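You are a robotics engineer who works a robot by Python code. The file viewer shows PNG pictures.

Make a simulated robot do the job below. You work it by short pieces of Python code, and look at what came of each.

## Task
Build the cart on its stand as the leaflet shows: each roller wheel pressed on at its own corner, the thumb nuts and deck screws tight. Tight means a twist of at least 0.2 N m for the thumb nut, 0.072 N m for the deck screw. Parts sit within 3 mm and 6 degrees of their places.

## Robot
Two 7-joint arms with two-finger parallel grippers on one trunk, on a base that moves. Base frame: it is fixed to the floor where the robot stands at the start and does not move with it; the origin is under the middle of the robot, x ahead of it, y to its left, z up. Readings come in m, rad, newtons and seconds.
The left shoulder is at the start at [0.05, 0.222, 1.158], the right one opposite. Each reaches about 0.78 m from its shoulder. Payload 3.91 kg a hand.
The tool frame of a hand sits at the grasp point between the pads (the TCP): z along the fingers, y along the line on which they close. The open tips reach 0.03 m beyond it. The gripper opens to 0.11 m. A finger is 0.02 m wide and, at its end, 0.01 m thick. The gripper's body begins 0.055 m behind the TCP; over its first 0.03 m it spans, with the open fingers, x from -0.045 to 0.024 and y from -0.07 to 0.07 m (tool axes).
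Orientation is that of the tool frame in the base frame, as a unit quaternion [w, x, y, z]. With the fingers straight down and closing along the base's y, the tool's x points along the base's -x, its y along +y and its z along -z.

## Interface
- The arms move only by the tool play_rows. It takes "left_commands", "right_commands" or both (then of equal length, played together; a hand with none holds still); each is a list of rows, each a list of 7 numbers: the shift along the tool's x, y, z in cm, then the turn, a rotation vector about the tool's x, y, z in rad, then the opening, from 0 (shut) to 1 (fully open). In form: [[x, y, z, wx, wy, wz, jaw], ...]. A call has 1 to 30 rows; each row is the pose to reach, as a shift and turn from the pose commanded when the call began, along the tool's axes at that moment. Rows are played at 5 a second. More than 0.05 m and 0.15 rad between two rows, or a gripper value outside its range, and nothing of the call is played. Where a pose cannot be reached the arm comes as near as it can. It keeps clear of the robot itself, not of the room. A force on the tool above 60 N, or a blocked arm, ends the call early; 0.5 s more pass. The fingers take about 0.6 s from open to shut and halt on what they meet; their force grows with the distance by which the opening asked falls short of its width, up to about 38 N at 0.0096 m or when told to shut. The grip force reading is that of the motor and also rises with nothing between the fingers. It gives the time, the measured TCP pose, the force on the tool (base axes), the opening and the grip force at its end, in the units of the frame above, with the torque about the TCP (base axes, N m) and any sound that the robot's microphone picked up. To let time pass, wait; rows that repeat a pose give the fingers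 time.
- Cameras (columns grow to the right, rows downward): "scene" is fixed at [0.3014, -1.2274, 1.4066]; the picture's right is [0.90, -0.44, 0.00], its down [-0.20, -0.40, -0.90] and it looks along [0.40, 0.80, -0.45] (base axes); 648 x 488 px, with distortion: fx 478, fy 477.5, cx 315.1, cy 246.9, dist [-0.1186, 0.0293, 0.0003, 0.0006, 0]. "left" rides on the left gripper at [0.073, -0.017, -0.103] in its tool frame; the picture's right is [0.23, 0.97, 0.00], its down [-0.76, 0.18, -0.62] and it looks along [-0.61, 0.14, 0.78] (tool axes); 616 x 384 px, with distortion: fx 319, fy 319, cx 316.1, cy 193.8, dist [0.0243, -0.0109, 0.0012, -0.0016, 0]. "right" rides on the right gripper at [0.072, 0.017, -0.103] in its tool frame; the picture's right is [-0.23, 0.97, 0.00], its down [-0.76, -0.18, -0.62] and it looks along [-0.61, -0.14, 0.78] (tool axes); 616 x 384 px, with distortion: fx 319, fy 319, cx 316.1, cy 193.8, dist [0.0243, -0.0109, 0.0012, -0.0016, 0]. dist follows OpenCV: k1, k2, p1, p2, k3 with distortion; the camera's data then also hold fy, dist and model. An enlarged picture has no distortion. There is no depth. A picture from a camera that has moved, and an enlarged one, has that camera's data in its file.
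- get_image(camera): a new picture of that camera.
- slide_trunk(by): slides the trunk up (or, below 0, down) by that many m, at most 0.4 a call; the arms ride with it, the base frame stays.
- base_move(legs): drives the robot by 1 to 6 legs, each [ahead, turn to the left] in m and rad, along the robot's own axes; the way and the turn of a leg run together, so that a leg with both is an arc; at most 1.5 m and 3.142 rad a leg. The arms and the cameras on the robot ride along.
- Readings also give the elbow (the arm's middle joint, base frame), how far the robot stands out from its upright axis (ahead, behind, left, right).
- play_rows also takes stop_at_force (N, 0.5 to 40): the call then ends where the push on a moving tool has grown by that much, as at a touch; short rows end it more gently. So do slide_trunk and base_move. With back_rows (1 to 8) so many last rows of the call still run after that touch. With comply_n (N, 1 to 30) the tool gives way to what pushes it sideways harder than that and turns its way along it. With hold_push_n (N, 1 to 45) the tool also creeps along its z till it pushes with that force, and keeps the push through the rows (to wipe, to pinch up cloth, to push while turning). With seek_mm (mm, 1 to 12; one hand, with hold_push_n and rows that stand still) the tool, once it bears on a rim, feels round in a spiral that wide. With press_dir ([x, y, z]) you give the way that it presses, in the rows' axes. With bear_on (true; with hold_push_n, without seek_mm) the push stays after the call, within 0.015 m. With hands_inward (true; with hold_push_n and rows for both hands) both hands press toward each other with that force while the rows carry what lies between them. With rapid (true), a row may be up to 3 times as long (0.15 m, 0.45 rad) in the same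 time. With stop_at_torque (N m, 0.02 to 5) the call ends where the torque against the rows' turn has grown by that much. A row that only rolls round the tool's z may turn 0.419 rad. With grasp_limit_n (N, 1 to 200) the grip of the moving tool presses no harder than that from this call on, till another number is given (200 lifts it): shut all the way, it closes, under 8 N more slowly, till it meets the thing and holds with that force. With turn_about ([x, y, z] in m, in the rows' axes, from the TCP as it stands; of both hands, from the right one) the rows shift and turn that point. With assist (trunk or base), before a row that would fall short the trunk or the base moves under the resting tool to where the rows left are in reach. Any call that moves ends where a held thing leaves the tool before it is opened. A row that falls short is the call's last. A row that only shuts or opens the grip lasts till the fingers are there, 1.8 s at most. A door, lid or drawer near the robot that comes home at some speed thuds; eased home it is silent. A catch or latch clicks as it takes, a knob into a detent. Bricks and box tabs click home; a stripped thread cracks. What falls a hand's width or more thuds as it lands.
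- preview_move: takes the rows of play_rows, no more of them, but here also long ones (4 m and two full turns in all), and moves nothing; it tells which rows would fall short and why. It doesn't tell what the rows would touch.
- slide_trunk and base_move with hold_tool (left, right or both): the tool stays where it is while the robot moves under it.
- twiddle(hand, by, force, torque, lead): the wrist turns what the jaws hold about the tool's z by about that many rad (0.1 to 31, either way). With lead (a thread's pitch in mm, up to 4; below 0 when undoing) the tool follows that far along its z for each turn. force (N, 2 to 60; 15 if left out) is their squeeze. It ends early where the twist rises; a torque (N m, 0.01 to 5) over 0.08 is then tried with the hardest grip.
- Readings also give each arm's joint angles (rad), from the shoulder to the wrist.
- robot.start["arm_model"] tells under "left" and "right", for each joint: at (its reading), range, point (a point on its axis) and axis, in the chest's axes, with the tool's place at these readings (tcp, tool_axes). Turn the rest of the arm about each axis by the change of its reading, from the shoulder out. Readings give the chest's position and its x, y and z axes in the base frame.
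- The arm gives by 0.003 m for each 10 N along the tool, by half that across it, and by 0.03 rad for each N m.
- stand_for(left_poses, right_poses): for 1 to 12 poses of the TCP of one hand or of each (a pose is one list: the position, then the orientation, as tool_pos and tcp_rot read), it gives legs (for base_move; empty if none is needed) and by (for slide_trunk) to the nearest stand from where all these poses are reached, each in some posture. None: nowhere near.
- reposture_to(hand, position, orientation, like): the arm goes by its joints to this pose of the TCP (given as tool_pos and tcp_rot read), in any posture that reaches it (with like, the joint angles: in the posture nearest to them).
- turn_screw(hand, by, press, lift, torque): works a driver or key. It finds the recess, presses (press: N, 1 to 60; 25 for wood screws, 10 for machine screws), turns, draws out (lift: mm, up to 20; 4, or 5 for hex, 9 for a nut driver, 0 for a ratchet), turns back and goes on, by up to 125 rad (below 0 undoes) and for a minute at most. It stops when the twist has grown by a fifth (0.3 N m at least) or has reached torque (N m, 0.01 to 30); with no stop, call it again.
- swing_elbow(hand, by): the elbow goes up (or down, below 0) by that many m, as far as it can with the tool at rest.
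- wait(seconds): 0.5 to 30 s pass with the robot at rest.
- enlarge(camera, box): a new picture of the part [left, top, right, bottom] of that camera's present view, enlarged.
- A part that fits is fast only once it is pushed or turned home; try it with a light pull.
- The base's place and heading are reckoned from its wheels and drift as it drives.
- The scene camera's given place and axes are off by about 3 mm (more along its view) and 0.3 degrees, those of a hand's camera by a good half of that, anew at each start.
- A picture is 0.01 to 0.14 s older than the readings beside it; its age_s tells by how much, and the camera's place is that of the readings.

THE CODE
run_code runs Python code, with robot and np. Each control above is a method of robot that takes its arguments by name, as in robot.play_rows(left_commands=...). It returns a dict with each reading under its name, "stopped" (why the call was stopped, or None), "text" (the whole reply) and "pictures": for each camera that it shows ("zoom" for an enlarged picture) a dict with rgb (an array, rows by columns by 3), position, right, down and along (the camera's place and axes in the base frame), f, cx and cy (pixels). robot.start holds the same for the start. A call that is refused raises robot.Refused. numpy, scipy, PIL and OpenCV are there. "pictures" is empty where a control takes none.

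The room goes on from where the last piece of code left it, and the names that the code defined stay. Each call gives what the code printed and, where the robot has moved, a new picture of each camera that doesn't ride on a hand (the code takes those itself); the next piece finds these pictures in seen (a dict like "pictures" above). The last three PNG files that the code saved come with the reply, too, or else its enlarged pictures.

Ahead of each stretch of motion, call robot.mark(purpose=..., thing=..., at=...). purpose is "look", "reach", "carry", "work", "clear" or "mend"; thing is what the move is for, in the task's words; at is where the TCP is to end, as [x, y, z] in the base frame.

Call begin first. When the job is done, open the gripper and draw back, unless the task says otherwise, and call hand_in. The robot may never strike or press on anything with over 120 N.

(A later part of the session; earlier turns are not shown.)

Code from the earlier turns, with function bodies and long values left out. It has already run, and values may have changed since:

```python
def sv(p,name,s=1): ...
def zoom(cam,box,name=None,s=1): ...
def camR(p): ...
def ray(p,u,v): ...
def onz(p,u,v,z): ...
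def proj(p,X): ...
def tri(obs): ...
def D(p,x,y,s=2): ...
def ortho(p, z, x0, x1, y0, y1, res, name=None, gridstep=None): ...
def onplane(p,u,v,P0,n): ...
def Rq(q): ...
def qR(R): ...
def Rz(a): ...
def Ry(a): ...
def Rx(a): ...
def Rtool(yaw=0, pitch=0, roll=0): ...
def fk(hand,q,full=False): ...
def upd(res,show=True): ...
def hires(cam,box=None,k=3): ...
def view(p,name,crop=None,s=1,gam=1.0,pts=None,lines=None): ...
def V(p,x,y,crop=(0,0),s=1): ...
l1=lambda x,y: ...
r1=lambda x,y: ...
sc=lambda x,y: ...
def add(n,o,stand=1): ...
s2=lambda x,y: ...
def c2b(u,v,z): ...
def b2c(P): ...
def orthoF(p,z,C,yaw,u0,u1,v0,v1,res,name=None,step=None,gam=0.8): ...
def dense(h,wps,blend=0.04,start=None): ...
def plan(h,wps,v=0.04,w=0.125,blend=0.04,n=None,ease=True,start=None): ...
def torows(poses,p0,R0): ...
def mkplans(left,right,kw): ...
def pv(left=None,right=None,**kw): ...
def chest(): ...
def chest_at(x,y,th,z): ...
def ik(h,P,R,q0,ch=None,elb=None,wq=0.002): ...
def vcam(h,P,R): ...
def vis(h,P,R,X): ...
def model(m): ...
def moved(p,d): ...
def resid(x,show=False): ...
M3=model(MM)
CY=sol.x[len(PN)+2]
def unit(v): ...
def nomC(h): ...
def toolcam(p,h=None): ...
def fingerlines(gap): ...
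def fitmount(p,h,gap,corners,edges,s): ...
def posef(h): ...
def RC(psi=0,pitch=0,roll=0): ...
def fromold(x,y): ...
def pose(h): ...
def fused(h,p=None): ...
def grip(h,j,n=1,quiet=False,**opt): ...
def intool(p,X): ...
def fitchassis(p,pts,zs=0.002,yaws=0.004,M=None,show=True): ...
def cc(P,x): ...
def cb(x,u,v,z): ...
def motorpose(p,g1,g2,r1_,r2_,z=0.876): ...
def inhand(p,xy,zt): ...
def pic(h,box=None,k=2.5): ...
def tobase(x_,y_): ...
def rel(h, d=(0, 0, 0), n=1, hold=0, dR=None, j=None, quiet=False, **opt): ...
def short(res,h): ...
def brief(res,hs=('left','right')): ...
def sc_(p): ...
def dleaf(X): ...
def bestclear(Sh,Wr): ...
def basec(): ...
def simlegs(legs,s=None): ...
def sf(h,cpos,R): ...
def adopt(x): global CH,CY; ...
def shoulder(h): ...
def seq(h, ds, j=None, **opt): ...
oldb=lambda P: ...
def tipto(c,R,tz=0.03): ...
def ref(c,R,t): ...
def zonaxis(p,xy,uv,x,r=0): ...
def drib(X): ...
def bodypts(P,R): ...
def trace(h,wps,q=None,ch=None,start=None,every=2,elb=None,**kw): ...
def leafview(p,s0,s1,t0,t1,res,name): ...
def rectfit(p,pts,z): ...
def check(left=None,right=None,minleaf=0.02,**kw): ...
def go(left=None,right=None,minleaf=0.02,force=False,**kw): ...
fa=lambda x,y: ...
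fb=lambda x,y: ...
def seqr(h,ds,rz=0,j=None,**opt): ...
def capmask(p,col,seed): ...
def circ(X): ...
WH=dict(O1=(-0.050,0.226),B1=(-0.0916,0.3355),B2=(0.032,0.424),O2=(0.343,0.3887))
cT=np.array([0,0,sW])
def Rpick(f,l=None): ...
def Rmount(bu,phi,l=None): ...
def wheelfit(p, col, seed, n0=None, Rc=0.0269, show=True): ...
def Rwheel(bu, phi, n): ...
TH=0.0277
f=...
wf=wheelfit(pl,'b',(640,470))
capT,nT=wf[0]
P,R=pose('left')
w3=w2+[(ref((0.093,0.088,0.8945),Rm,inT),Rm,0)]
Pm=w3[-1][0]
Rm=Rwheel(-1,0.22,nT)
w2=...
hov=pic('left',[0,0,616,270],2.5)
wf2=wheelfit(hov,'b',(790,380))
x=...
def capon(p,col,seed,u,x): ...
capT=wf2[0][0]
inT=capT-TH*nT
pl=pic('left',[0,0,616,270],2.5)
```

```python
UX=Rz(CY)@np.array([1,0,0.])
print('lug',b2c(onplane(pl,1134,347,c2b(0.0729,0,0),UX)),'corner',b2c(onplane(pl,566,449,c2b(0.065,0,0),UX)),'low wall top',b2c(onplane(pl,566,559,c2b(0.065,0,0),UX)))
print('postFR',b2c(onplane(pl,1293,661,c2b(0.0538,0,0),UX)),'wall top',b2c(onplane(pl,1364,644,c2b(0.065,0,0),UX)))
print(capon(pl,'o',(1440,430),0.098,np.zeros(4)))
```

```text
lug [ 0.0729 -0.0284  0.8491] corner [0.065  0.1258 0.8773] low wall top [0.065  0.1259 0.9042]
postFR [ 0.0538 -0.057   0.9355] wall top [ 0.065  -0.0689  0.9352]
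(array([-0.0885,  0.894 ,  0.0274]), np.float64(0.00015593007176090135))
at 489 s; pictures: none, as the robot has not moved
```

```python
robot.mark(purpose='work',thing='blue roller wheel',at=list(ref((0.070,0.088,0.894),Rm,inT)))
seq('left',[(-0.0015,0.0006,-0.0012),(-0.003,0.0006,-0.0012)])
P,R=pose('left');print('inner face',b2c(P+R@inT))
res=robot.play_rows(left_commands=[[0,0,0,0,0,0,0]]*6,hold_push_n=25,seek_mm=2,press_dir=[float(a) for a in -nT]);upd(res,False);short(res,'left')
P,R=pose('left');print('inner face',b2c(P+R@inT))
if 'snap' in res['text'].split('stopped')[0]:
    res=seq('left',[(0.001*i,0,0) for i in range(1,5)],stop_at_force=7)
    P,R=pose('left');print('inner face',b2c(P+R@inT))
pl=pic('left',[0,0,616,270],2.5);wf2=wheelfit(pl,'b',(790,380));view(pl,'a.png',gam=0.7)
```

```text
t 489.8 stops so far: 2
   left c [0.118  0.0922 0.9087] z [-0.3751 -0.2029 -0.9045] F(uvz) [ 0.5  0.1 -1.7] T [ 0.028 -0.023  0.   ] gap 0.07 37.5 []
inner face [0.0912 0.0891 0.8937]
t 493.6 the left tool went since the first touch: [-0.0017, 0.0011, -0.0001] | heard: snap | stops so far: 2 | stopped in row 6 (left hand): it sank and bears again, or is held from two sides; the commanded pose is now the measured one
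   left c [0.0953 0.0926 0.9087] z [-0.3566 -0.2082 -0.9108] F(uvz) [ 4.1 -1.3 -2. ] T [ 0.044 -0.156 -0.01 ] gap 0.07 38.1 [('left_mean force', [5.13, 0.18, -1.6]), ('right_mean force', [0.13, -0.11, -0.02])]
inner face [0.0688 0.089  0.8933]
t 494.7 stops so far: 2
   left c [0.0957 0.0925 0.9094] z [-0.3569 -0.2061 -0.9111] F(uvz) [-3.2 -0.6 -2.6] T [ 0.033 -0.164 -0.02 ] gap 0.07 37.7 []
inner face [0.0693 0.089  0.894 ]
left fused [ 0.6988 -0.154   0.9091] c [0.0957 0.0927 0.9091] sd [0.6671 0.2956 0.4237] (680, 1539, 3)
fixed centre [ 0.0064 -0.0003  0.0142] tilt [0. 0.] med res mm 0.136
free centre [ 0.0067 -0.0003  0.0139] tilt [ 0.016 -0.001] med res mm 0.075
at 495 s; pictures: scene, a.png
```

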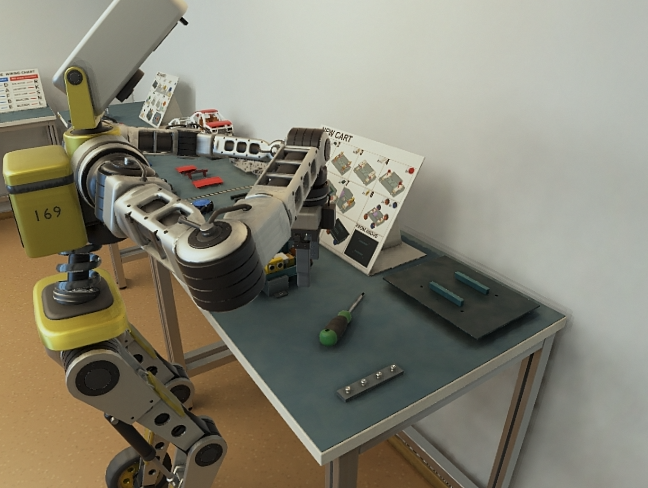

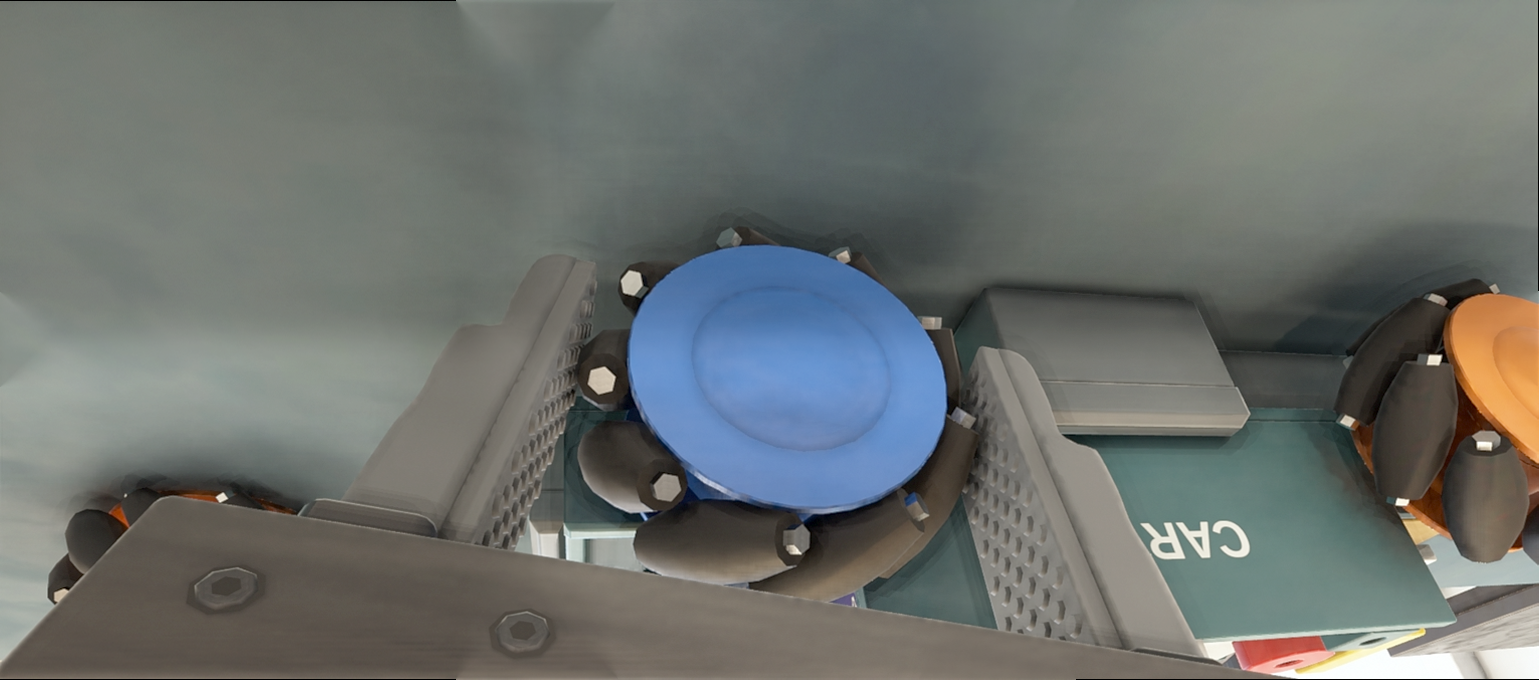

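```python
print(basec())
def Rnear(l,phi=0):
    b=np.array([1.,0,0]);d=np.array([0,-np.sin(phi),-np.cos(phi)])
    z=np.cos(l)*b+np.sin(l)*d;x_=np.sin(l)*b-np.cos(l)*d
    return Rz(CY)@np.column_stack([x_,np.cross(z,x_),z])
def chat(u,v,th,z=1.168): return (c2b(u,v,z),Rz(CY+th))
for ub,vb in ((-0.55,0.033),(-0.62,0.033)):
  for ld in (30,40):
    l=np.radians(ld);Rn=Rnear(l);it=np.array([0,0,0.018])+0.019*np.array([np.sin(l),0,np.cos(l)])
    for v in (0.088,-0.088):
        q,e1,e2,pts=ik('left',ref((-0.085,v,0.8945),Rn,it),Rn,[1.2,0.5,-1.3,2.0,-2.4,1.3,1.5],chat(ub,vb,0))
        print(ub,ld,v,q.round(2),'%.3f %.3f'%(e1,e2),'elb',b2c(pts[3]).round(2),'wr',b2c(pts[5]).round(2))
```

```text
[-0.3367  0.0331 -0.0064]
-0.55 30 0.088 [ 1.62  0.23 -2.28  2.12 -2.85  1.58  2.29] 0.000 0.000 elb [-0.21  0.31  1.17] wr [-0.28  0.09  1.  ]
-0.55 30 -0.088 [ 1.31 -0.19 -1.93  1.59 -2.82  1.67  1.97] 0.000 0.000 elb [-0.22  0.18  1.09] wr [-0.28 -0.09  1.  ]
-0.55 40 0.088 [ 1.26  0.46 -1.79  2.12 -2.86  1.59  1.78] 0.000 0.000 elb [-0.24  0.37  1.08] wr [-0.26  0.09  1.03]
-0.55 40 -0.088 [ 1.15 -0.12 -1.67  1.58 -2.85  1.67  1.71] 0.000 0.000 elb [-0.23  0.2   1.05] wr [-0.26 -0.09  1.03]
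-0.62 30 0.088 [ 1.59  0.3  -2.19  1.91 -2.86  1.36  2.13] 0.000 0.000 elb [-0.28  0.33  1.16] wr [-0.28  0.09  1.  ]
-0.62 30 -0.088 [ 1.32 -0.17 -1.89  1.38 -2.83  1.46  1.86] 0.000 0.000 elb [-0.29  0.19  1.09] wr [-0.28 -0.09  1.  ]
-0.62 40 0.088 [ 1.16  0.46 -1.59  1.89 -2.86  1.43  1.54] 0.000 0.000 elb [-0.32  0.37  1.06] wr [-0.26  0.09  1.03]
-0.62 40 -0.088 [ 1.19 -0.13 -1.62  1.36 -2.82  1.48  1.59] 0.000 0.000 elb [-0.3   0.2   1.06] wr [-0.26 -0.09  1.03]
at 495 s; pictures: none, as the robot has not moved
```

```python
lam=np.radians(64);zc=0.8695
nT0=np.array([np.sin(lam),0,-np.cos(lam)]);it=cT-(zc-0.85)*nT0
for ub in (-0.49,-0.53):
    ch=chat(ub,0.033,0)
    for v in (0.088,-0.088):
        Rn=Rmount(1,0)
        q,e1,e2,pts=ik('left',ref((-0.085,v,0.8945),Rn,it),Rn,[1.4,0.4,-1.4,2.0,-2.0,1.5,-1.5],ch,elb=1.13)
        print(ub,v,q.round(2),'%.3f %.3f'%(e1,e2),'elb',b2c(pts[3]).round(2),'wr',b2c(pts[5]).round(2))
    for f in (-0.5,-0.7):
        Rp=Rpick(f);q,e1,e2,pts=ik('left',ref((*WH['B2'],zc),Rp,cT),Rp,[0.9,1.0,-1.1,1.3,-0.9,0.6,-1.2],ch)
        print(' B2',f,q.round(2),'%.3f %.3f'%(e1,e2),'elb',b2c(pts[3]).round(2),'wr',b2c(pts[5]).round(2))
P,R=pose('left');c0=b2c(P);f=-1.6
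wps=[(c2b(c0[0]+0.012,c0[1]+0.018,c0[2]+0.08),R,0.76),(c2b(0.03,0.17,1.0),Rpick(f+0.35,0.45),0.85),(ref((*WH['O1'],zc+0.04),Rpick(f),cT),Rpick(f),0.85),(ref((*WH['O1'],zc),Rpick(f),cT),Rpick(f),0.85)]
q=trace('left',wps,blend=0.03,every=2);print(check(left=wps,blend=0.03))
```

```text
-0.49 0.088 [ 1.45  0.46 -1.79  2.17 -2.26  1.5  -1.35] 0.000 0.000 elb [-0.17  0.37  1.13] wr [-0.19  0.09  1.08]
-0.49 -0.088 [ 1.45 -0.14 -1.76  1.63 -2.14  1.52 -1.3 ] 0.000 0.000 elb [-0.15  0.19  1.13] wr [-0.19 -0.09  1.08]
 B2 -0.5 [ 0.37  1.28 -0.8   1.52 -0.48  0.3  -1.5 ] 0.000 0.000 elb [-0.39  0.54  1.08] wr [-0.13  0.51  0.96]
 B2 -0.7 [ 0.48  1.22 -0.84  1.33 -0.49  0.61 -1.6 ] 0.000 0.000 elb [-0.37  0.53  1.07] wr [-0.11  0.54  0.96]
-0.53 0.088 [ 1.44  0.47 -1.75  2.03 -2.24  1.44 -1.48] 0.000 0.000 elb [-0.21  0.37  1.13] wr [-0.19  0.09  1.08]
-0.53 -0.088 [ 1.45 -0.13 -1.75  1.5  -2.13  1.46 -1.42] 0.000 0.000 elb [-0.19  0.2   1.13] wr [-0.19 -0.09  1.08]
 B2 -0.5 [ 0.57  1.16 -0.9   1.36 -0.65  0.37 -1.36] 0.000 0.000 elb [-0.4   0.52  1.06] wr [-0.13  0.51  0.96]
 B2 -0.7 [ 0.64  1.09 -0.89  1.15 -0.62  0.69 -1.53] 0.000 0.000 elb [-0.38  0.51  1.05] wr [-0.11  0.54  0.96]
0 [0.099 0.097 0.93 ] q [ 1.33  0.45 -1.4   1.43 -1.37  1.63  0.97] err 0.000 elb [-0.01  0.36  1.1 ] leaf: fore 0.165 body 0.115 cam 0.072 rib 0.114 lowz 0.960 maxu 0.207
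2 [0.1   0.115 0.984] q [ 1.42  0.52 -1.35  1.52 -1.33  1.7   0.9 ] err 0.000 elb [-0.02  0.38  1.12] leaf: fore 0.201 body 0.139 cam 0.105 rib 0.106 lowz 1.016 maxu 0.198
4 [0.087 0.126 0.992] q [ 1.42  0.6  -1.32  1.69 -1.39  1.66  0.76] err 0.000 elb [-0.03  0.4   1.13] leaf: fore 0.234 body 0.151 cam 0.135 rib 0.121 lowz 1.028 maxu 0.167
6 [0.074 0.137 0.994] q [ 1.4   0.7  -1.3   1.85 -1.45  1.6   0.59] err 0.000 elb [-0.04  0.43  1.13] leaf: fore 0.264 body 0.163 cam 0.166 rib 0.137 lowz 1.033 maxu 0.135
8 [0.06  0.147 0.996] q [ 1.37  0.8  -1.27  1.99 -1.51  1.53  0.42] err 0.000 elb [-0.06  0.45  1.12] leaf: fore 0.291 body 0.178 cam 0.200 rib 0.153 lowz 1.030 maxu 0.116
10 [0.046 0.158 0.997] q [ 1.34  0.91 -1.24  2.13 -1.55  1.43  0.22] err 0.000 elb [-0.09  0.48  1.12] leaf: fore 0.314 body 0.195 cam 0.234 rib 0.168 lowz 1.028 maxu 0.100
12 [0.03  0.171 0.994] q [ 1.26  1.07 -1.2   2.24 -1.56  1.28 -0.04] err 0.000 elb [-0.12  0.5   1.12] leaf: fore 0.332 body 0.212 cam 0.268 rib 0.189 lowz 1.021 maxu 0.080
14 [0.006 0.191 0.975] q [ 1.09  1.29 -1.18  2.31 -1.44  1.01 -0.42] err 0.000 elb [-0.19  0.53  1.12] leaf: fore 0.338 body 0.216 cam 0.289 rib 0.218 lowz 0.991 maxu 0.055
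16 [-0.02   0.214  0.948] q [ 0.88  1.47 -1.21  2.26 -1.08  0.77 -1.03] err 0.000 elb [-0.24  0.55  1.14] leaf: fore 0.339 body 0.213 cam 0.297 rib 0.255 lowz 0.948 maxu 0.031
18 [-0.046  0.237  0.918] q [ 0.72  1.53 -1.29  2.12 -0.6   0.8  -1.74] err 0.000 elb [-0.25  0.55  1.14] leaf: fore 0.339 body 0.218 cam 0.304 rib 0.295 lowz 0.904 maxu 0.007
20 [-0.05   0.24   0.877] q [ 0.65  1.45 -1.34  2.01 -0.54  0.8  -1.93] err 0.000 elb [-0.24  0.55  1.12] leaf: fore 0.325 body 0.214 cam 0.287 rib 0.312 lowz 0.860 maxu 0.005
left end c [-0.0503  0.2401  0.8765] box [-0.05   0.097  0.877] [0.104 0.24  0.997] leaf min 0.072 (row 0) lowest 0.860 21 rows
True
at 495 s; pictures: scene
```

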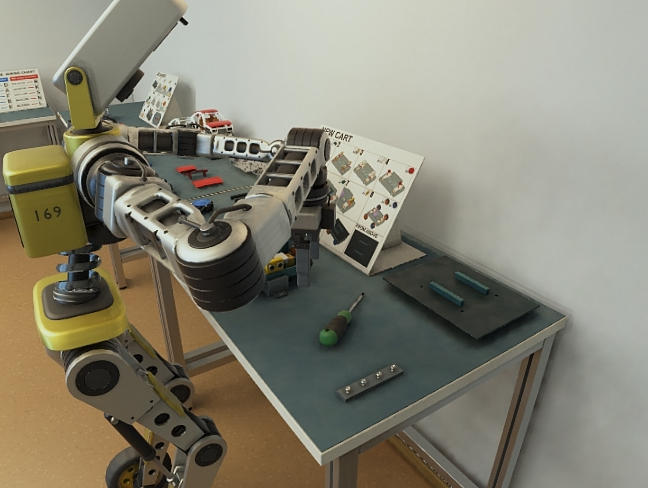

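```python
robot.mark(purpose='clear',thing='blue roller wheel',at=list(wps[0][0]))
grip('left',0.76)
P,R=pose('left');c0=b2c(P);print(c0)
robot.mark(purpose='reach',thing='orange roller wheel',at=list(wps[-1][0]))
wps[0]=(c2b(c0[0]+0.012,c0[1]+0.018,c0[2]+0.08),R,0.76)
go(left=wps[:-1],blend=0.03,w=0.12)
pl=pic('left',[100,0,520,250],3.4);view(pl,'a.png',gam=0.8)
c=capmask(pl,'o',(725,670));r=circ(np.array([b2c(onz(pl,*xy,0.8777))[:2] for xy in c[::5]]));print(r)
```

```text
t 495.3 stops so far: 2
   left c [0.0973 0.0926 0.9095] z [-0.3561 -0.2065 -0.9113] F(uvz) [-0.3  0.4  0.8] T [ 0.028 -0.023 -0.01 ] gap 0.084 0.0 [('left_mean force', [-1.02, -0.28, -1.02]), ('right_mean force', [-0.08, -0.18, -0.35])]
      q [1.302, 0.436, -1.419, 1.414, -1.393, 1.597, 0.953] elb [-0.0092  0.3595  1.0904]
[0.0973 0.0926 0.9095]
left end c [-0.0503  0.2401  0.9165] box [-0.05   0.097  0.917] [0.106 0.24  0.997] leaf min 0.071 (row 0) lowest 0.900 21 rows
t 500.0 stops so far: 2
   left c [-0.0509  0.241   0.919 ] z [-0.0239 -0.9001 -0.4351] F(uvz) [-0.5  0.3  1.1] T [-0.017  0.032  0.07 ] gap 0.0924 0.0 []
      q [0.674, 1.538, -1.262, 2.105, -0.538, 0.829, -1.833] elb [-0.2561  0.5511  1.1435]
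left fused [ 0.5369 -0.0222  0.919 ] c [-0.0514  0.241   0.919 ] sd [0.8129 0.5574 0.2067] (854, 1430, 3)
(array([-0.051 ,  0.2264,  0.0269]), np.float64(6.970875935733908e-05))
at 500 s; pictures: scene, a.png
```

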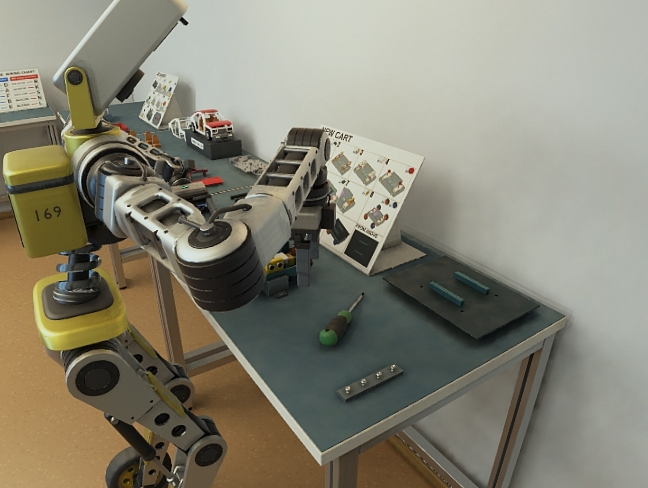

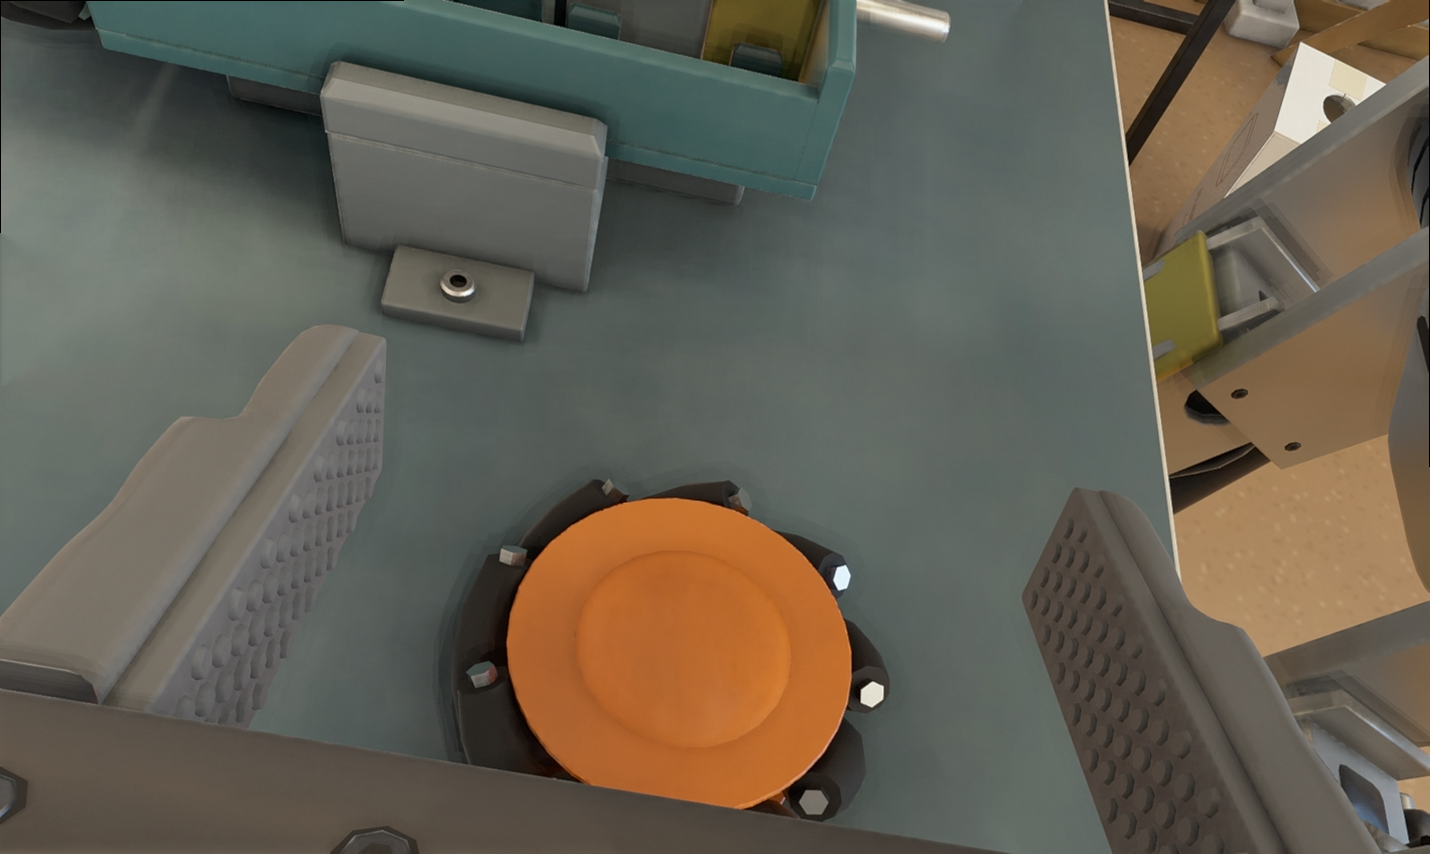

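```python
WH['O1']=tuple(r[0][:2])
res=go(left=[(ref((*WH['O1'],zc+0.015),Rpick(f),cT),Rpick(f),0.82),(ref((*WH['O1'],zc+0.0005),Rpick(f),cT),Rpick(f),0.78)],v=0.012,w=0.04,blend=0.002)
grip('left',0.0)
pl=pic('left',[180,50,480,250],4.5);view(pl,'a.png',gam=0.8)
wf=wheelfit(pl,'o',(640,470))
print(b2c(pl['P']+pl['R']@wf[0][0]),Rz(-CY)@pl['R']@wf[1][1])
capT,nT=wf[0];inT=capT-TH*nT
P,R=pose('left')
Rn=Rwheel(1,0,nT)
ch=chat(-0.527,0.034,-0.006)
st=(P+[0,0,0.1]+Rz(CY)@[-0.19,0,0],R)
w2=[(c2b(-0.17,0.17,1.0),RC(0.8,-0.35),0),(ref((-0.096,0.088,0.99),Rn,inT),Rn,0),(ref((-0.094,0.088,0.8945),Rn,inT),Rn,0)]
q=trace('left',w2,ch=ch,start=st,blend=0.03)
```

```text
left end c [-0.0506  0.2408  0.877 ] box [-0.051  0.241  0.877] [-0.051  0.241  0.913] leaf min 0.215 (row 4) lowest 0.861 5 rows
t 501.3 stops so far: 2
   left c [-0.049   0.2407  0.8751] z [-0.0281 -0.8972 -0.4408] F(uvz) [-0.1  0.3 -0.7] T [ 0.02  -0.002  0.02 ] gap 0.086 0.0 []
      q [0.613, 1.449, -1.299, 2.005, -0.555, 0.806, -1.909] elb [-0.2447  0.5471  1.1151]
t 502.3 stops so far: 2
   left c [-0.049   0.2407  0.8751] z [-0.0274 -0.8972 -0.4408] F(uvz) [ 0.1 -0.1  0.3] T [-0.01   0.001 -0.02 ] gap 0.0691 38.0 [('left_mean force', [0.27, -0.05, 0.13]), ('right_mean force', [0.0, -0.32, 0.05])]
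      q [0.613, 1.449, -1.299, 2.005, -0.555, 0.806, -1.909] elb [-0.2447  0.5471  1.1151]
left fused [ 0.5385 -0.0221  0.8751] c [-0.0497  0.2409  0.8751] sd [1.0636 0.1899 0.1686] (905, 1353, 3)
fixed centre [ 0.0085 -0.0004  0.0115] tilt [0. 0.] med res mm 0.069
free centre [ 0.0085 -0.0003  0.0114] tilt [-0.002 -0.011] med res mm 0.034
[-0.0497  0.2269  0.8776] [-0.0004 -0.0002  1.    ]
0 [-0.235  0.236  0.977] q [ 0.8   1.56 -1.18  2.17 -0.63  0.92 -1.59] err 0.000 elb [-0.45  0.55  1.16] leaf: fore 0.510 body 0.407 cam 0.493 rib 0.460 lowz 0.963 maxu -0.175
2 [-0.219  0.22   0.982] q [ 0.91  1.4  -1.11  2.15 -0.91  1.09 -1.35] err 0.000 elb [-0.41  0.55  1.13] leaf: fore 0.487 body 0.385 cam 0.485 rib 0.436 lowz 0.979 maxu -0.143
4 [-0.203  0.204  0.988] q [ 1.04  1.21 -1.1   2.11 -1.1   1.29 -1.22] err 0.000 elb [-0.36  0.53  1.11] leaf: fore 0.468 body 0.369 cam 0.482 rib 0.399 lowz 0.997 maxu -0.115
6 [-0.187  0.188  0.994] q [ 1.17  1.02 -1.13  2.06 -1.24  1.48 -1.17] err 0.000 elb [-0.31  0.5   1.11] leaf: fore 0.457 body 0.359 cam 0.481 rib 0.368 lowz 1.015 maxu -0.093
8 [-0.173  0.17   0.998] q [ 1.27  0.86 -1.18  2.02 -1.36  1.62 -1.18] err 0.000 elb [-0.27  0.47  1.11] leaf: fore 0.458 body 0.354 cam 0.484 rib 0.350 lowz 1.031 maxu -0.081
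10 [-0.16   0.153  1.001] q [ 1.34  0.74 -1.23  2.02 -1.49  1.69 -1.24] err 0.000 elb [-0.25  0.44  1.12] leaf: fore 0.469 body 0.356 cam 0.492 rib 0.351 lowz 1.043 maxu -0.080
12 [-0.149  0.135  1.002] q [ 1.39  0.66 -1.28  2.05 -1.64  1.71 -1.32] err 0.000 elb [-0.23  0.42  1.13] leaf: fore 0.486 body 0.362 cam 0.500 rib 0.359 lowz 1.052 maxu -0.087
14 [-0.138  0.117  1.003] q [ 1.43  0.58 -1.34  2.08 -1.79  1.72 -1.4 ] err 0.000 elb [-0.22  0.4   1.14] leaf: fore 0.502 body 0.370 cam 0.504 rib 0.370 lowz 1.049 maxu -0.092
16 [-0.128  0.099  1.   ] q [ 1.46  0.52 -1.42  2.11 -1.96  1.7  -1.49] err 0.000 elb [-0.21  0.39  1.14] leaf: fore 0.508 body 0.377 cam 0.502 rib 0.377 lowz 1.041 maxu -0.099
18 [-0.12   0.088  0.951] q [ 1.39  0.49 -1.56  2.11 -2.2   1.61 -1.53] err 0.000 elb [-0.21  0.38  1.12] leaf: fore 0.493 body 0.355 cam 0.479 rib 0.374 lowz 0.990 maxu -0.104
20 [-0.119  0.088  0.909] q [ 1.31  0.49 -1.63  2.07 -2.31  1.54 -1.52] err 0.000 elb [-0.21  0.38  1.1 ] leaf: fore 0.471 body 0.336 cam 0.465 rib 0.380 lowz 0.947 maxu -0.103
at 502 s; pictures: scene, a.png
```

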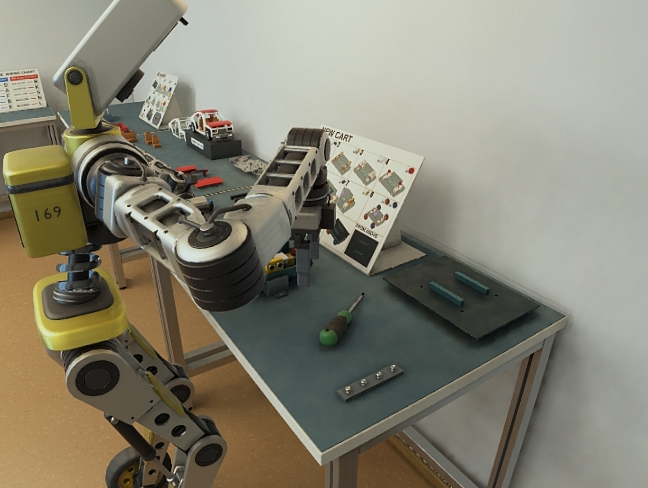

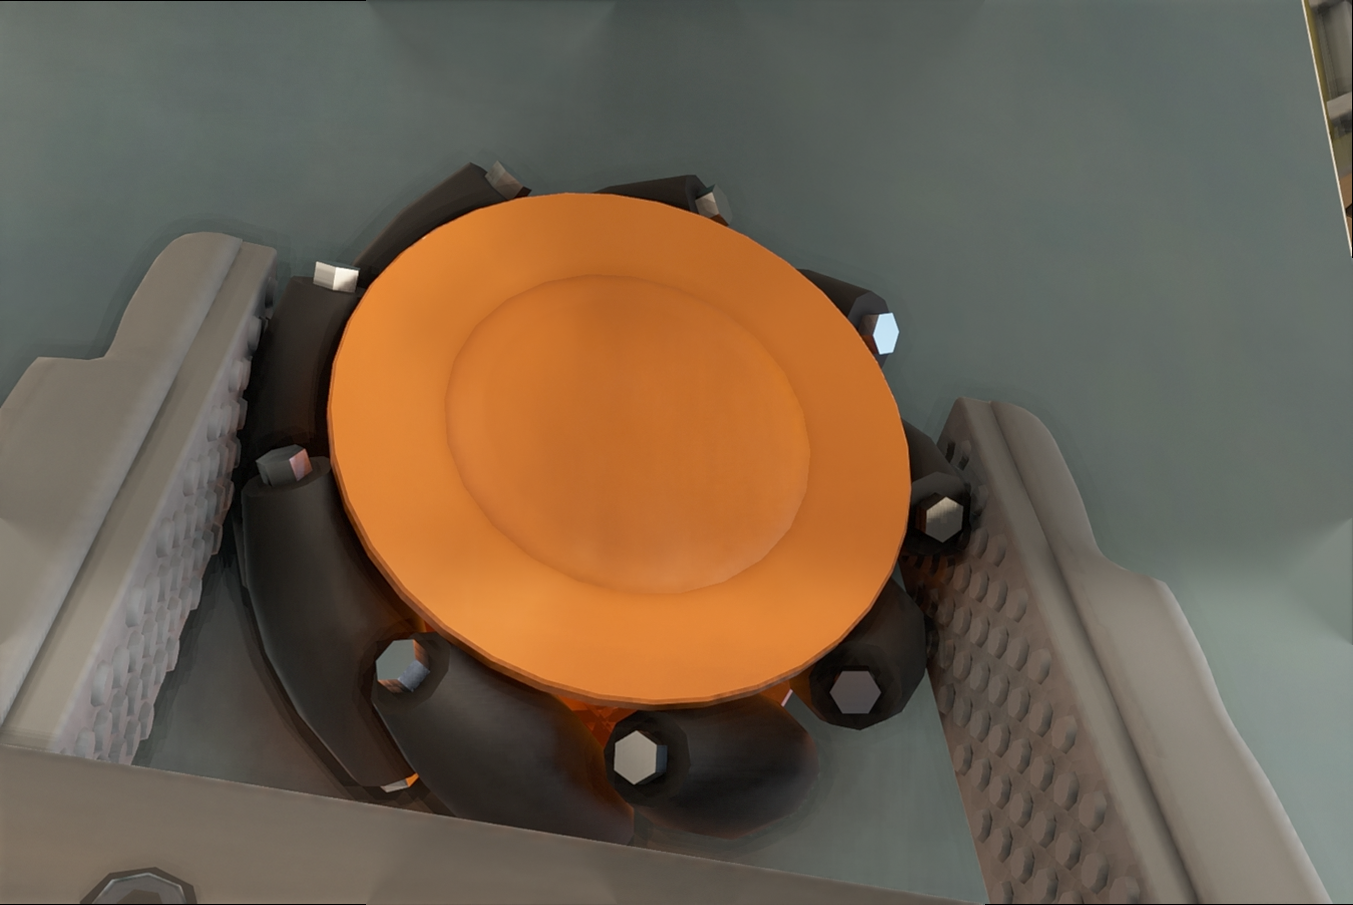

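```python
nT=unit(wf[1][1]);capT=wf[1][0];inT=capT-TH*nT;Rn=Rwheel(1,0,nT)
robot.mark(purpose='carry',thing='orange roller wheel',at=list(ref((-0.093,0.088,0.8945),Rn,inT)))
go(left=[(P+[0,0,0.05],R,0),(c2b(-0.02,0.21,0.99),RC(1.25,-0.8),0)],blend=0.02)
res=robot.base_move(legs=[[-0.19,0]]);upd(res,False);brief(res,['left','right']);print(basec())
w2=[(c2b(-0.16,0.15,1.0),RC(0.6,-0.2),0),(ref((-0.098,0.088,0.99),Rn,inT),Rn,0),(ref((-0.098,0.088,0.945),Rn,inT),Rn,0)]
trace('left',w2,blend=0.03,every=4)
go(left=w2,blend=0.03,w=0.12)
hov=pic('left',[0,0,616,270],2.5);view(hov,'b.png',gam=0.7);wf2=wheelfit(hov,'o',(790,380),n0=nT)
print('inner face',b2c(hov['P']+hov['R']@inT))
```

```text
left end c [-0.02  0.21  0.99] box [-0.05   0.21   0.896] [-0.02   0.241  0.99 ] leaf min 0.209 (row 5) lowest 0.880 6 rows
t 504.0 stops so far: 2
   left c [-0.0207  0.21    0.9909] z [-0.2234 -0.6806 -0.6977] F(uvz) [-0.9 -0.1 -1.4] T [ 0.033  0.027 -0.01 ] gap 0.0691 38.0 []
      q [1.059, 1.297, -1.129, 2.135, -0.986, 1.239, -1.199] elb [-0.189   0.5366  1.1203]
t 505.8 stops so far: 2
   left c [-0.2082  0.2107  0.9898] z [-0.2273 -0.6767 -0.7003] F(uvz) [ 0.2 -0.4 -0.7] T [ 0.009 -0.011 -0.02 ] gap 0.069 37.2 []
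      q [1.061, 1.292, -1.131, 2.131, -0.99, 1.243, -1.19] elb [-0.374   0.5361  1.1181]
t  
   right c [-0.218  -0.3093  1.03  ] z [ 0.0008  0.0005 -1.    ] F(uvz) [-0.1  0.  -0.3] T [ 0.019 -0.012  0.02 ] gap 0.0882 0.1 []
      q [1.333, 1.491, -1.086, 2.236, -1.431, 1.775, -1.682] elb [-0.4394 -0.4818  1.1582]
[-0.5232  0.0313 -0.0144]
0 [-0.204  0.206  0.991] q [ 1.09  1.24 -1.13  2.12 -1.03  1.29 -1.18] err 0.000 elb [-0.36  0.53  1.11] leaf: fore 0.466 body 0.370 cam 0.477 rib 0.402 lowz 0.999 maxu -0.116
4 [-0.177  0.171  0.996] q [ 1.29  0.9  -1.2   2.04 -1.29  1.59 -1.17] err 0.000 elb [-0.27  0.48  1.11] leaf: fore 0.455 body 0.355 cam 0.484 rib 0.352 lowz 1.027 maxu -0.083
8 [-0.152  0.136  1.001] q [ 1.43  0.66 -1.3   2.03 -1.56  1.73 -1.3 ] err 0.000 elb [-0.22  0.42  1.13] leaf: fore 0.479 body 0.359 cam 0.498 rib 0.358 lowz 1.051 maxu -0.085
12 [-0.13   0.1    1.003] q [ 1.5   0.53 -1.42  2.12 -1.89  1.72 -1.45] err 0.000 elb [-0.2   0.38  1.14] leaf: fore 0.507 body 0.378 cam 0.505 rib 0.379 lowz 1.045 maxu -0.100
15 [-0.123  0.088  0.959] q [ 1.44  0.5  -1.55  2.15 -2.14  1.64 -1.49] err 0.000 elb [-0.2   0.38  1.12] leaf: fore 0.494 body 0.362 cam 0.485 rib 0.377 lowz 0.998 maxu -0.106
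left end c [-0.1231  0.0883  0.959 ] box [-0.205  0.088  0.959] [-0.123  0.206  1.003] leaf min 0.329 (row 16) lowest 0.932 17 rows
t 509.6 stops so far: 2
   left c [-0.1234  0.0871  0.9599] z [ 0.4398  0.0004 -0.8981] F(uvz) [ 0.1 -0.3 -1.4] T [-0.001 -0.01   0.03 ] gap 0.069 37.9 []
      q [1.442, 0.492, -1.55, 2.147, -2.143, 1.639, -1.485] elb [-0.2001  0.3756  1.1261]
left fused [ 0.481  -0.1826  0.9599] c [-0.124   0.0874  0.9599] sd [1.2181 0.6889 0.0321] (680, 1539, 3)
fixed centre [ 0.0084 -0.0002  0.012 ] tilt [0. 0.] med res mm 0.070
free centre [ 0.0086 -0.0002  0.0118] tilt [ 0.008 -0.003] med res mm 0.064
inner face [-0.0989  0.087   0.9459]
at 510 s; pictures: scene, b.png
```

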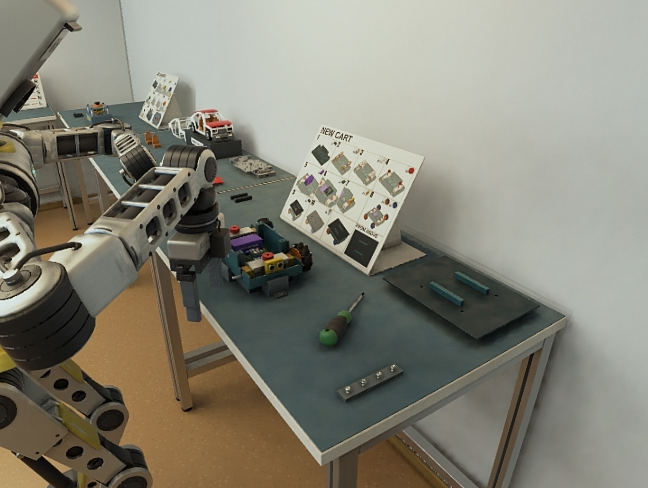

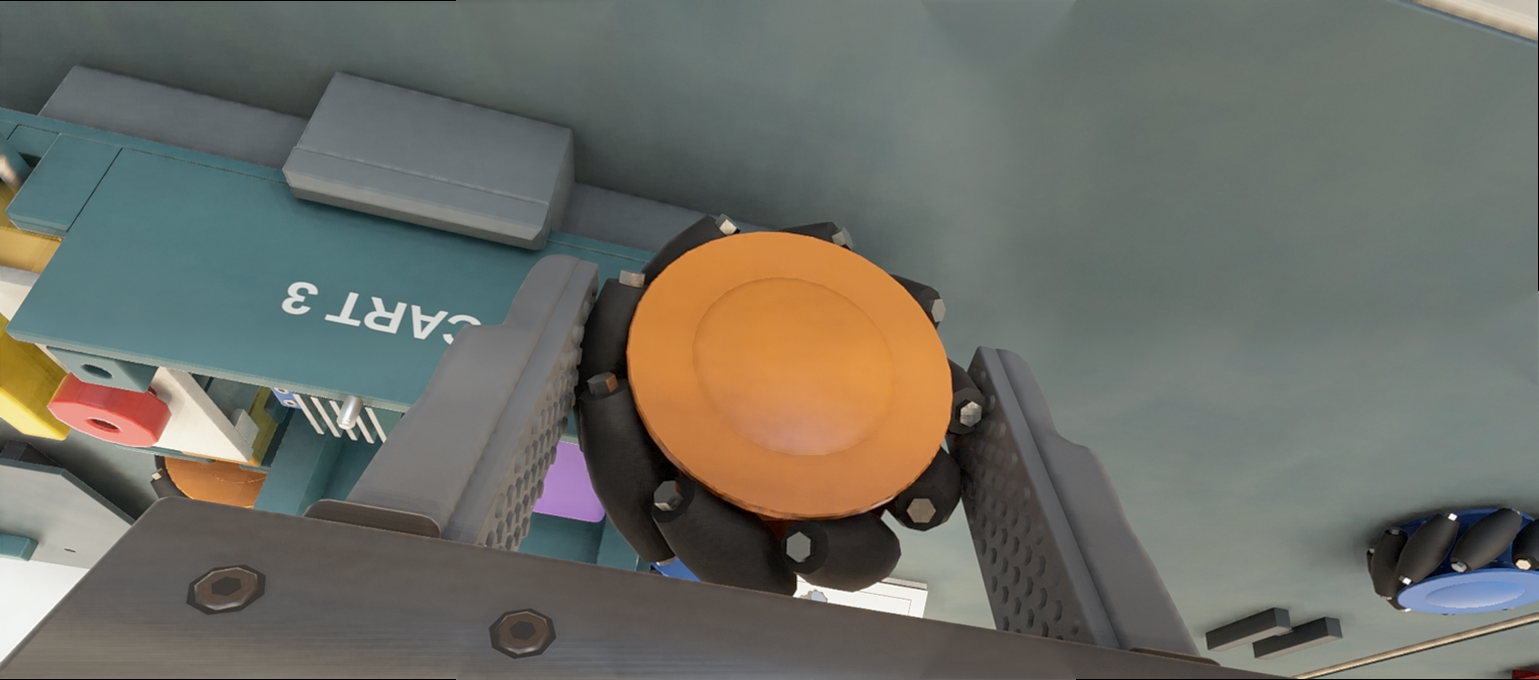

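```python
x=fitchassis(hov,{'postNR':(97,371),(-0.0729,-0.030,0.8505):(335,72),(-0.0729,0.030,0.8505):(571,128),(0,-0.088,0.9265):(101,427),'pinN':(346,423),(-0.0729,-0.030,0.8846):(283,170),(-0.0729,0.030,0.8846):(546,230)},yaws=0.01,zs=0.001)
print('inner face',cc(hov['P']+hov['R']@inT,x))
view(hov,'a.png',gam=0.7,pts=[cb(x,*M3['postNR']),cb(x,*M3['pinN']),cb(x,-0.0888,-0.088,0.8945),cb(x,*WH['B2'],0.878),cb(x,-0.0729,0.03,0.8505),cb(x,-0.0729,-0.03,0.8505)])
```

```text
chassis offset (u,v,z) mm [ 0.83    0.1961 -0.1698] yaw 0.0113 res [-1.6  0.2  0.2  0.6  2.6  1.7  1.2 -2.2 -1.2  1.7  1.2 -0.2 -2.  -2.1 -0.2  1.1]
inner face [-0.0987  0.0879  0.946 ]
at 510 s; pictures: a.png
```

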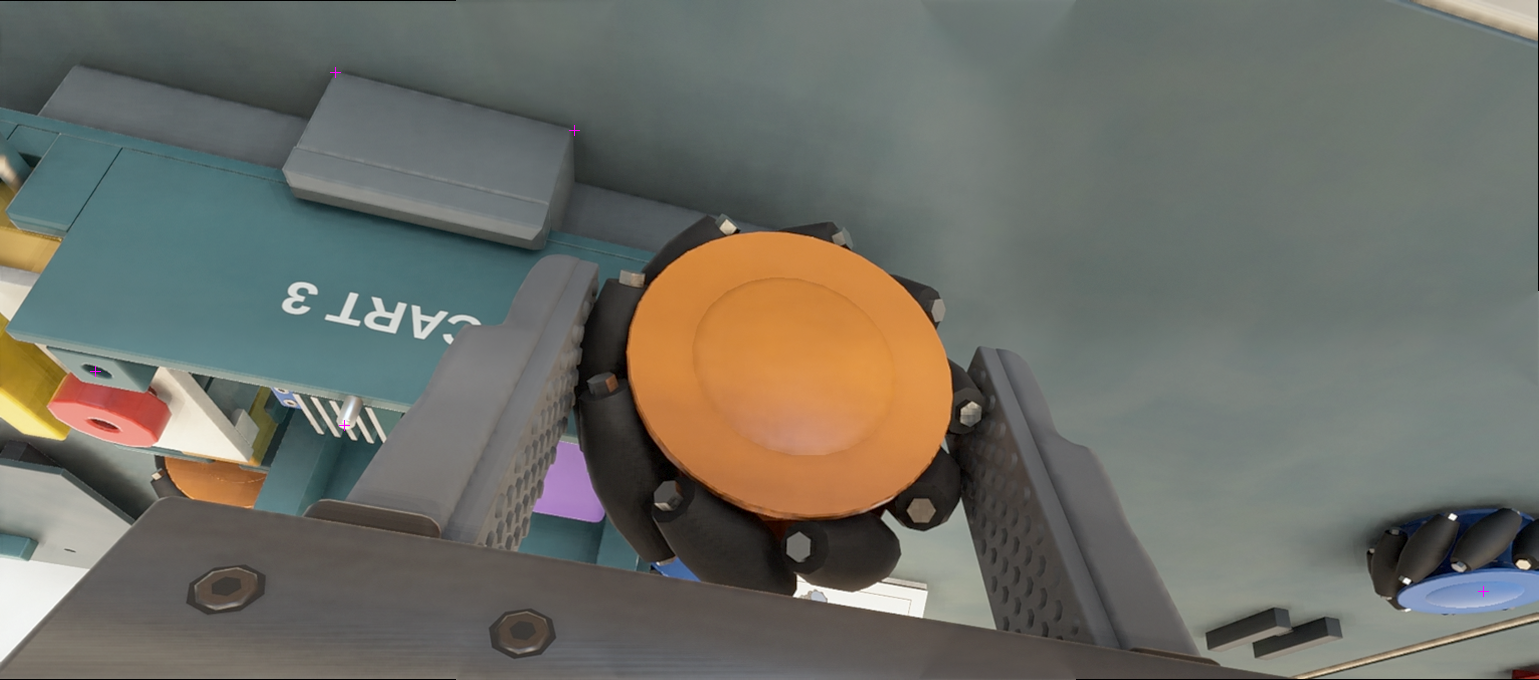

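```python
x=fitchassis(hov,{'postNR':(97,371),(-0.0729,-0.030,0.8505):(335,72),(-0.0729,0.030,0.8505):(571,128),(0,-0.088,0.9265):(101,427),'pinN':(346,424),(-0.0729,-0.030,0.8846):(283,170),(-0.0729,0.030,0.8846):(546,230),(0.033,0.422,0.878):(1475,592)},yaws=0.006,zs=0.001)
adopt(x)
capT=wf2[1][0];nT=unit(wf2[1][1]+nT);inT=capT-TH*nT;Rn=Rwheel(1,0,nT)
go(left=[(ref((-0.094,0.088,0.8942),Rn,inT),Rn,0)],v=0.012)
pl=pic('left',[0,0,616,270],2.5);view(pl,'a.png',gam=0.7)
print('inner face',b2c(pl['P']+pl['R']@inT),'normal',Rz(-CY)@pl['R']@nT)
```

```text
chassis offset (u,v,z) mm [ 1.3561 -0.2946 -0.4397] yaw 0.0063 res [-1.5 -0.4  0.4  1.   2.5  2.7  0.2 -3.1 -1.   0.8  1.6  0.  -2.1 -1.3  0.7  0.2 -0.4  1.1]
CH [ 0.6149 -0.2565  0.    ] 0.1126989323734605 base [-0.5272  0.037  -0.0197]
left end c [-0.1192  0.0882  0.9086] box [-0.124  0.088  0.909] [-0.119  0.088  0.954] leaf min 0.316 (row 5) lowest 0.882 6 rows
t 511.3 stops so far: 2
   left c [-0.1193  0.088   0.9085] z [ 0.4374  0.0079 -0.8992] F(uvz) [-0.6 -0.1 -1. ] T [ 0.021  0.008 -0.03 ] gap 0.069 37.8 []
      q [1.356, 0.483, -1.642, 2.086, -2.272, 1.559, -1.48] elb [-0.2025  0.3753  1.0971]
left fused [ 0.4862 -0.1825  0.9088] c [-0.1196  0.0881  0.9088] sd [0.4455 0.5418 0.4748] (680, 1539, 3)
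inner face [-0.0944  0.0879  0.8945] normal [-1.      0.002  -0.0006]
at 511 s; pictures: scene, a.png
```

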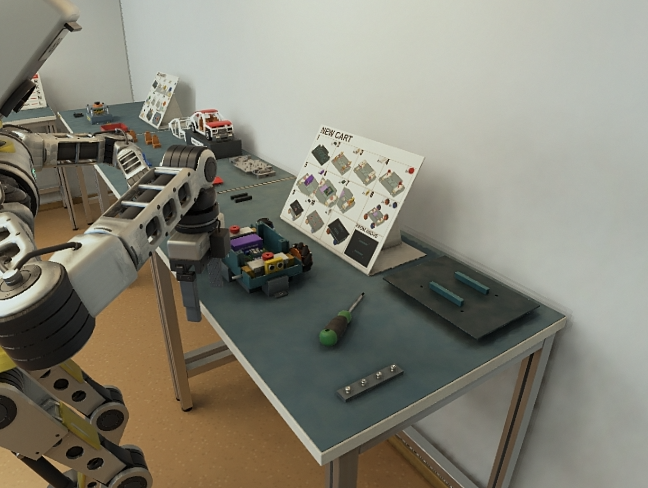

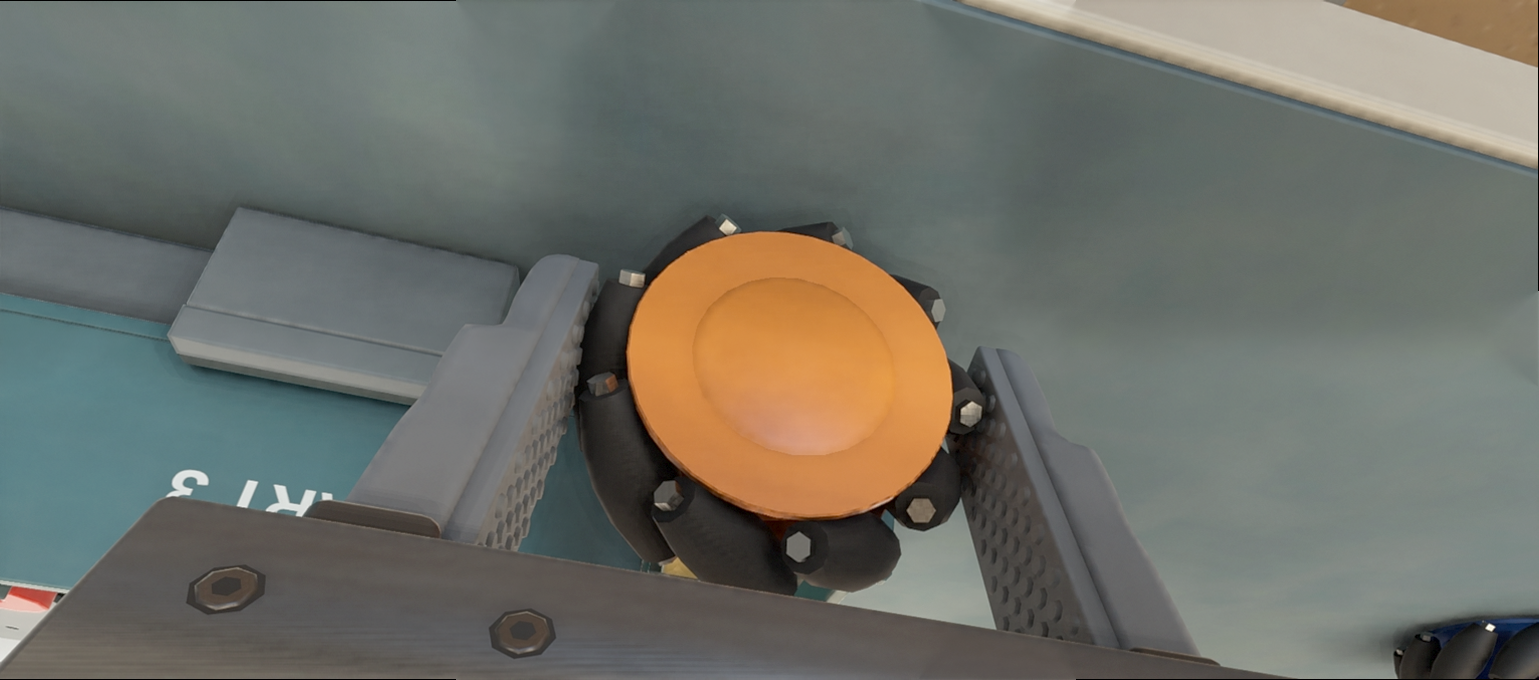

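```python
UX=Rz(CY)@np.array([1,0,0.])
A=np.array([b2c(onplane(pl,*xy,c2b(-0.0729,0,0),UX)) for xy in [(238,207),(518,265),(167,337)]]);print(A.round(4))
off=(A-np.array([[-0.0729,-0.03,0.8505],[-0.0729,0.03,0.8505],[-0.0729,-0.03,0.8846]])).mean(0);print(off)
err=np.array([0,0.088,0.8942])+off-b2c(pl['P']+pl['R']@inT);print('err',err[1:])
def presswheel(bu,v,err):
    robot.mark(purpose='work',thing='roller wheel',at=list(ref((-bu*0.070,v,0.894),pose('left')[1],inT)))
    if np.linalg.norm(err[1:])>0.0009: seq('left',[(bu*0.0015,0.65*err[1],0.65*err[2]),(bu*0.003,0.65*err[1],0.65*err[2])])
    res=robot.play_rows(left_commands=[[0,0,0,0,0,0,0]]*6,hold_push_n=25,seek_mm=2,press_dir=[float(a) for a in -nT]);upd(res,False);short(res,'left')
    P,R=pose('left');print('inner face',b2c(P+R@inT))
    if 'heard: snap' in res['text']:
        res=seq('left',[(-bu*0.001*i,0,0) for i in range(1,6)],stop_at_force=7)
        P,R=pose('left');print('inner face',b2c(P+R@inT))
assert np.linalg.norm(err[1:])<0.003
presswheel(1,0.088,err)
pl=pic('left',[0,0,616,270],2.5);wf2=wheelfit(pl,'o',(790,380),n0=nT);view(pl,'a.png',gam=0.7)
```

```text
[[-0.0729 -0.031   0.8498]
 [-0.0729  0.0289  0.8492]
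 [-0.0729 -0.0314  0.8849]]
[ 0.     -0.0012 -0.0006]
err [-0.001  -0.0008]
t 512.0 stops so far: 2
   left c [-0.1167  0.0882  0.9073] z [ 0.4365  0.0073 -0.8997] F(uvz) [ 0.6 -0.5 -1.2] T [-0.013 -0.029  0.02 ] gap 0.069 37.8 []
t 515.5 the left tool went since the first touch: [0.0018, 0.0007, 0.0002] | heard: snap | stops so far: 2 | stopped in row 6 (left hand): it sank and bears again, or is held from two sides; the commanded pose is now the measured one
   left c [-0.0946  0.089   0.9087] z [ 0.4325  0.0046 -0.9016] F(uvz) [-4.7  0.8  2. ] T [ 0.004 -0.051  0.07 ] gap 0.069 37.9 [('left_mean force', [-5.58, -0.13, -0.15]), ('right_mean force', [0.02, 0.0, 0.11])]
inner face [-0.0695  0.0887  0.8941]
t 516.6 stops so far: 2
   left c [-0.0951  0.0888  0.9079] z [ 0.4336  0.0044 -0.9011] F(uvz) [ 4.  -0.2  2.2] T [-0.044  0.055  0.03 ] gap 0.069 37.4 []
inner face [-0.07    0.0885  0.8934]
left fused [ 0.5101 -0.1788  0.9086] c [-0.0954  0.089   0.9086] sd [0.4551 0.4175 0.9748] (680, 1539, 3)
fixed centre [ 0.0084 -0.0001  0.0121] tilt [0. 0.] med res mm 0.068
free centre [ 0.0085 -0.0001  0.0119] tilt [ 0.005 -0.003] med res mm 0.061
at 517 s; pictures: scene, a.png
```

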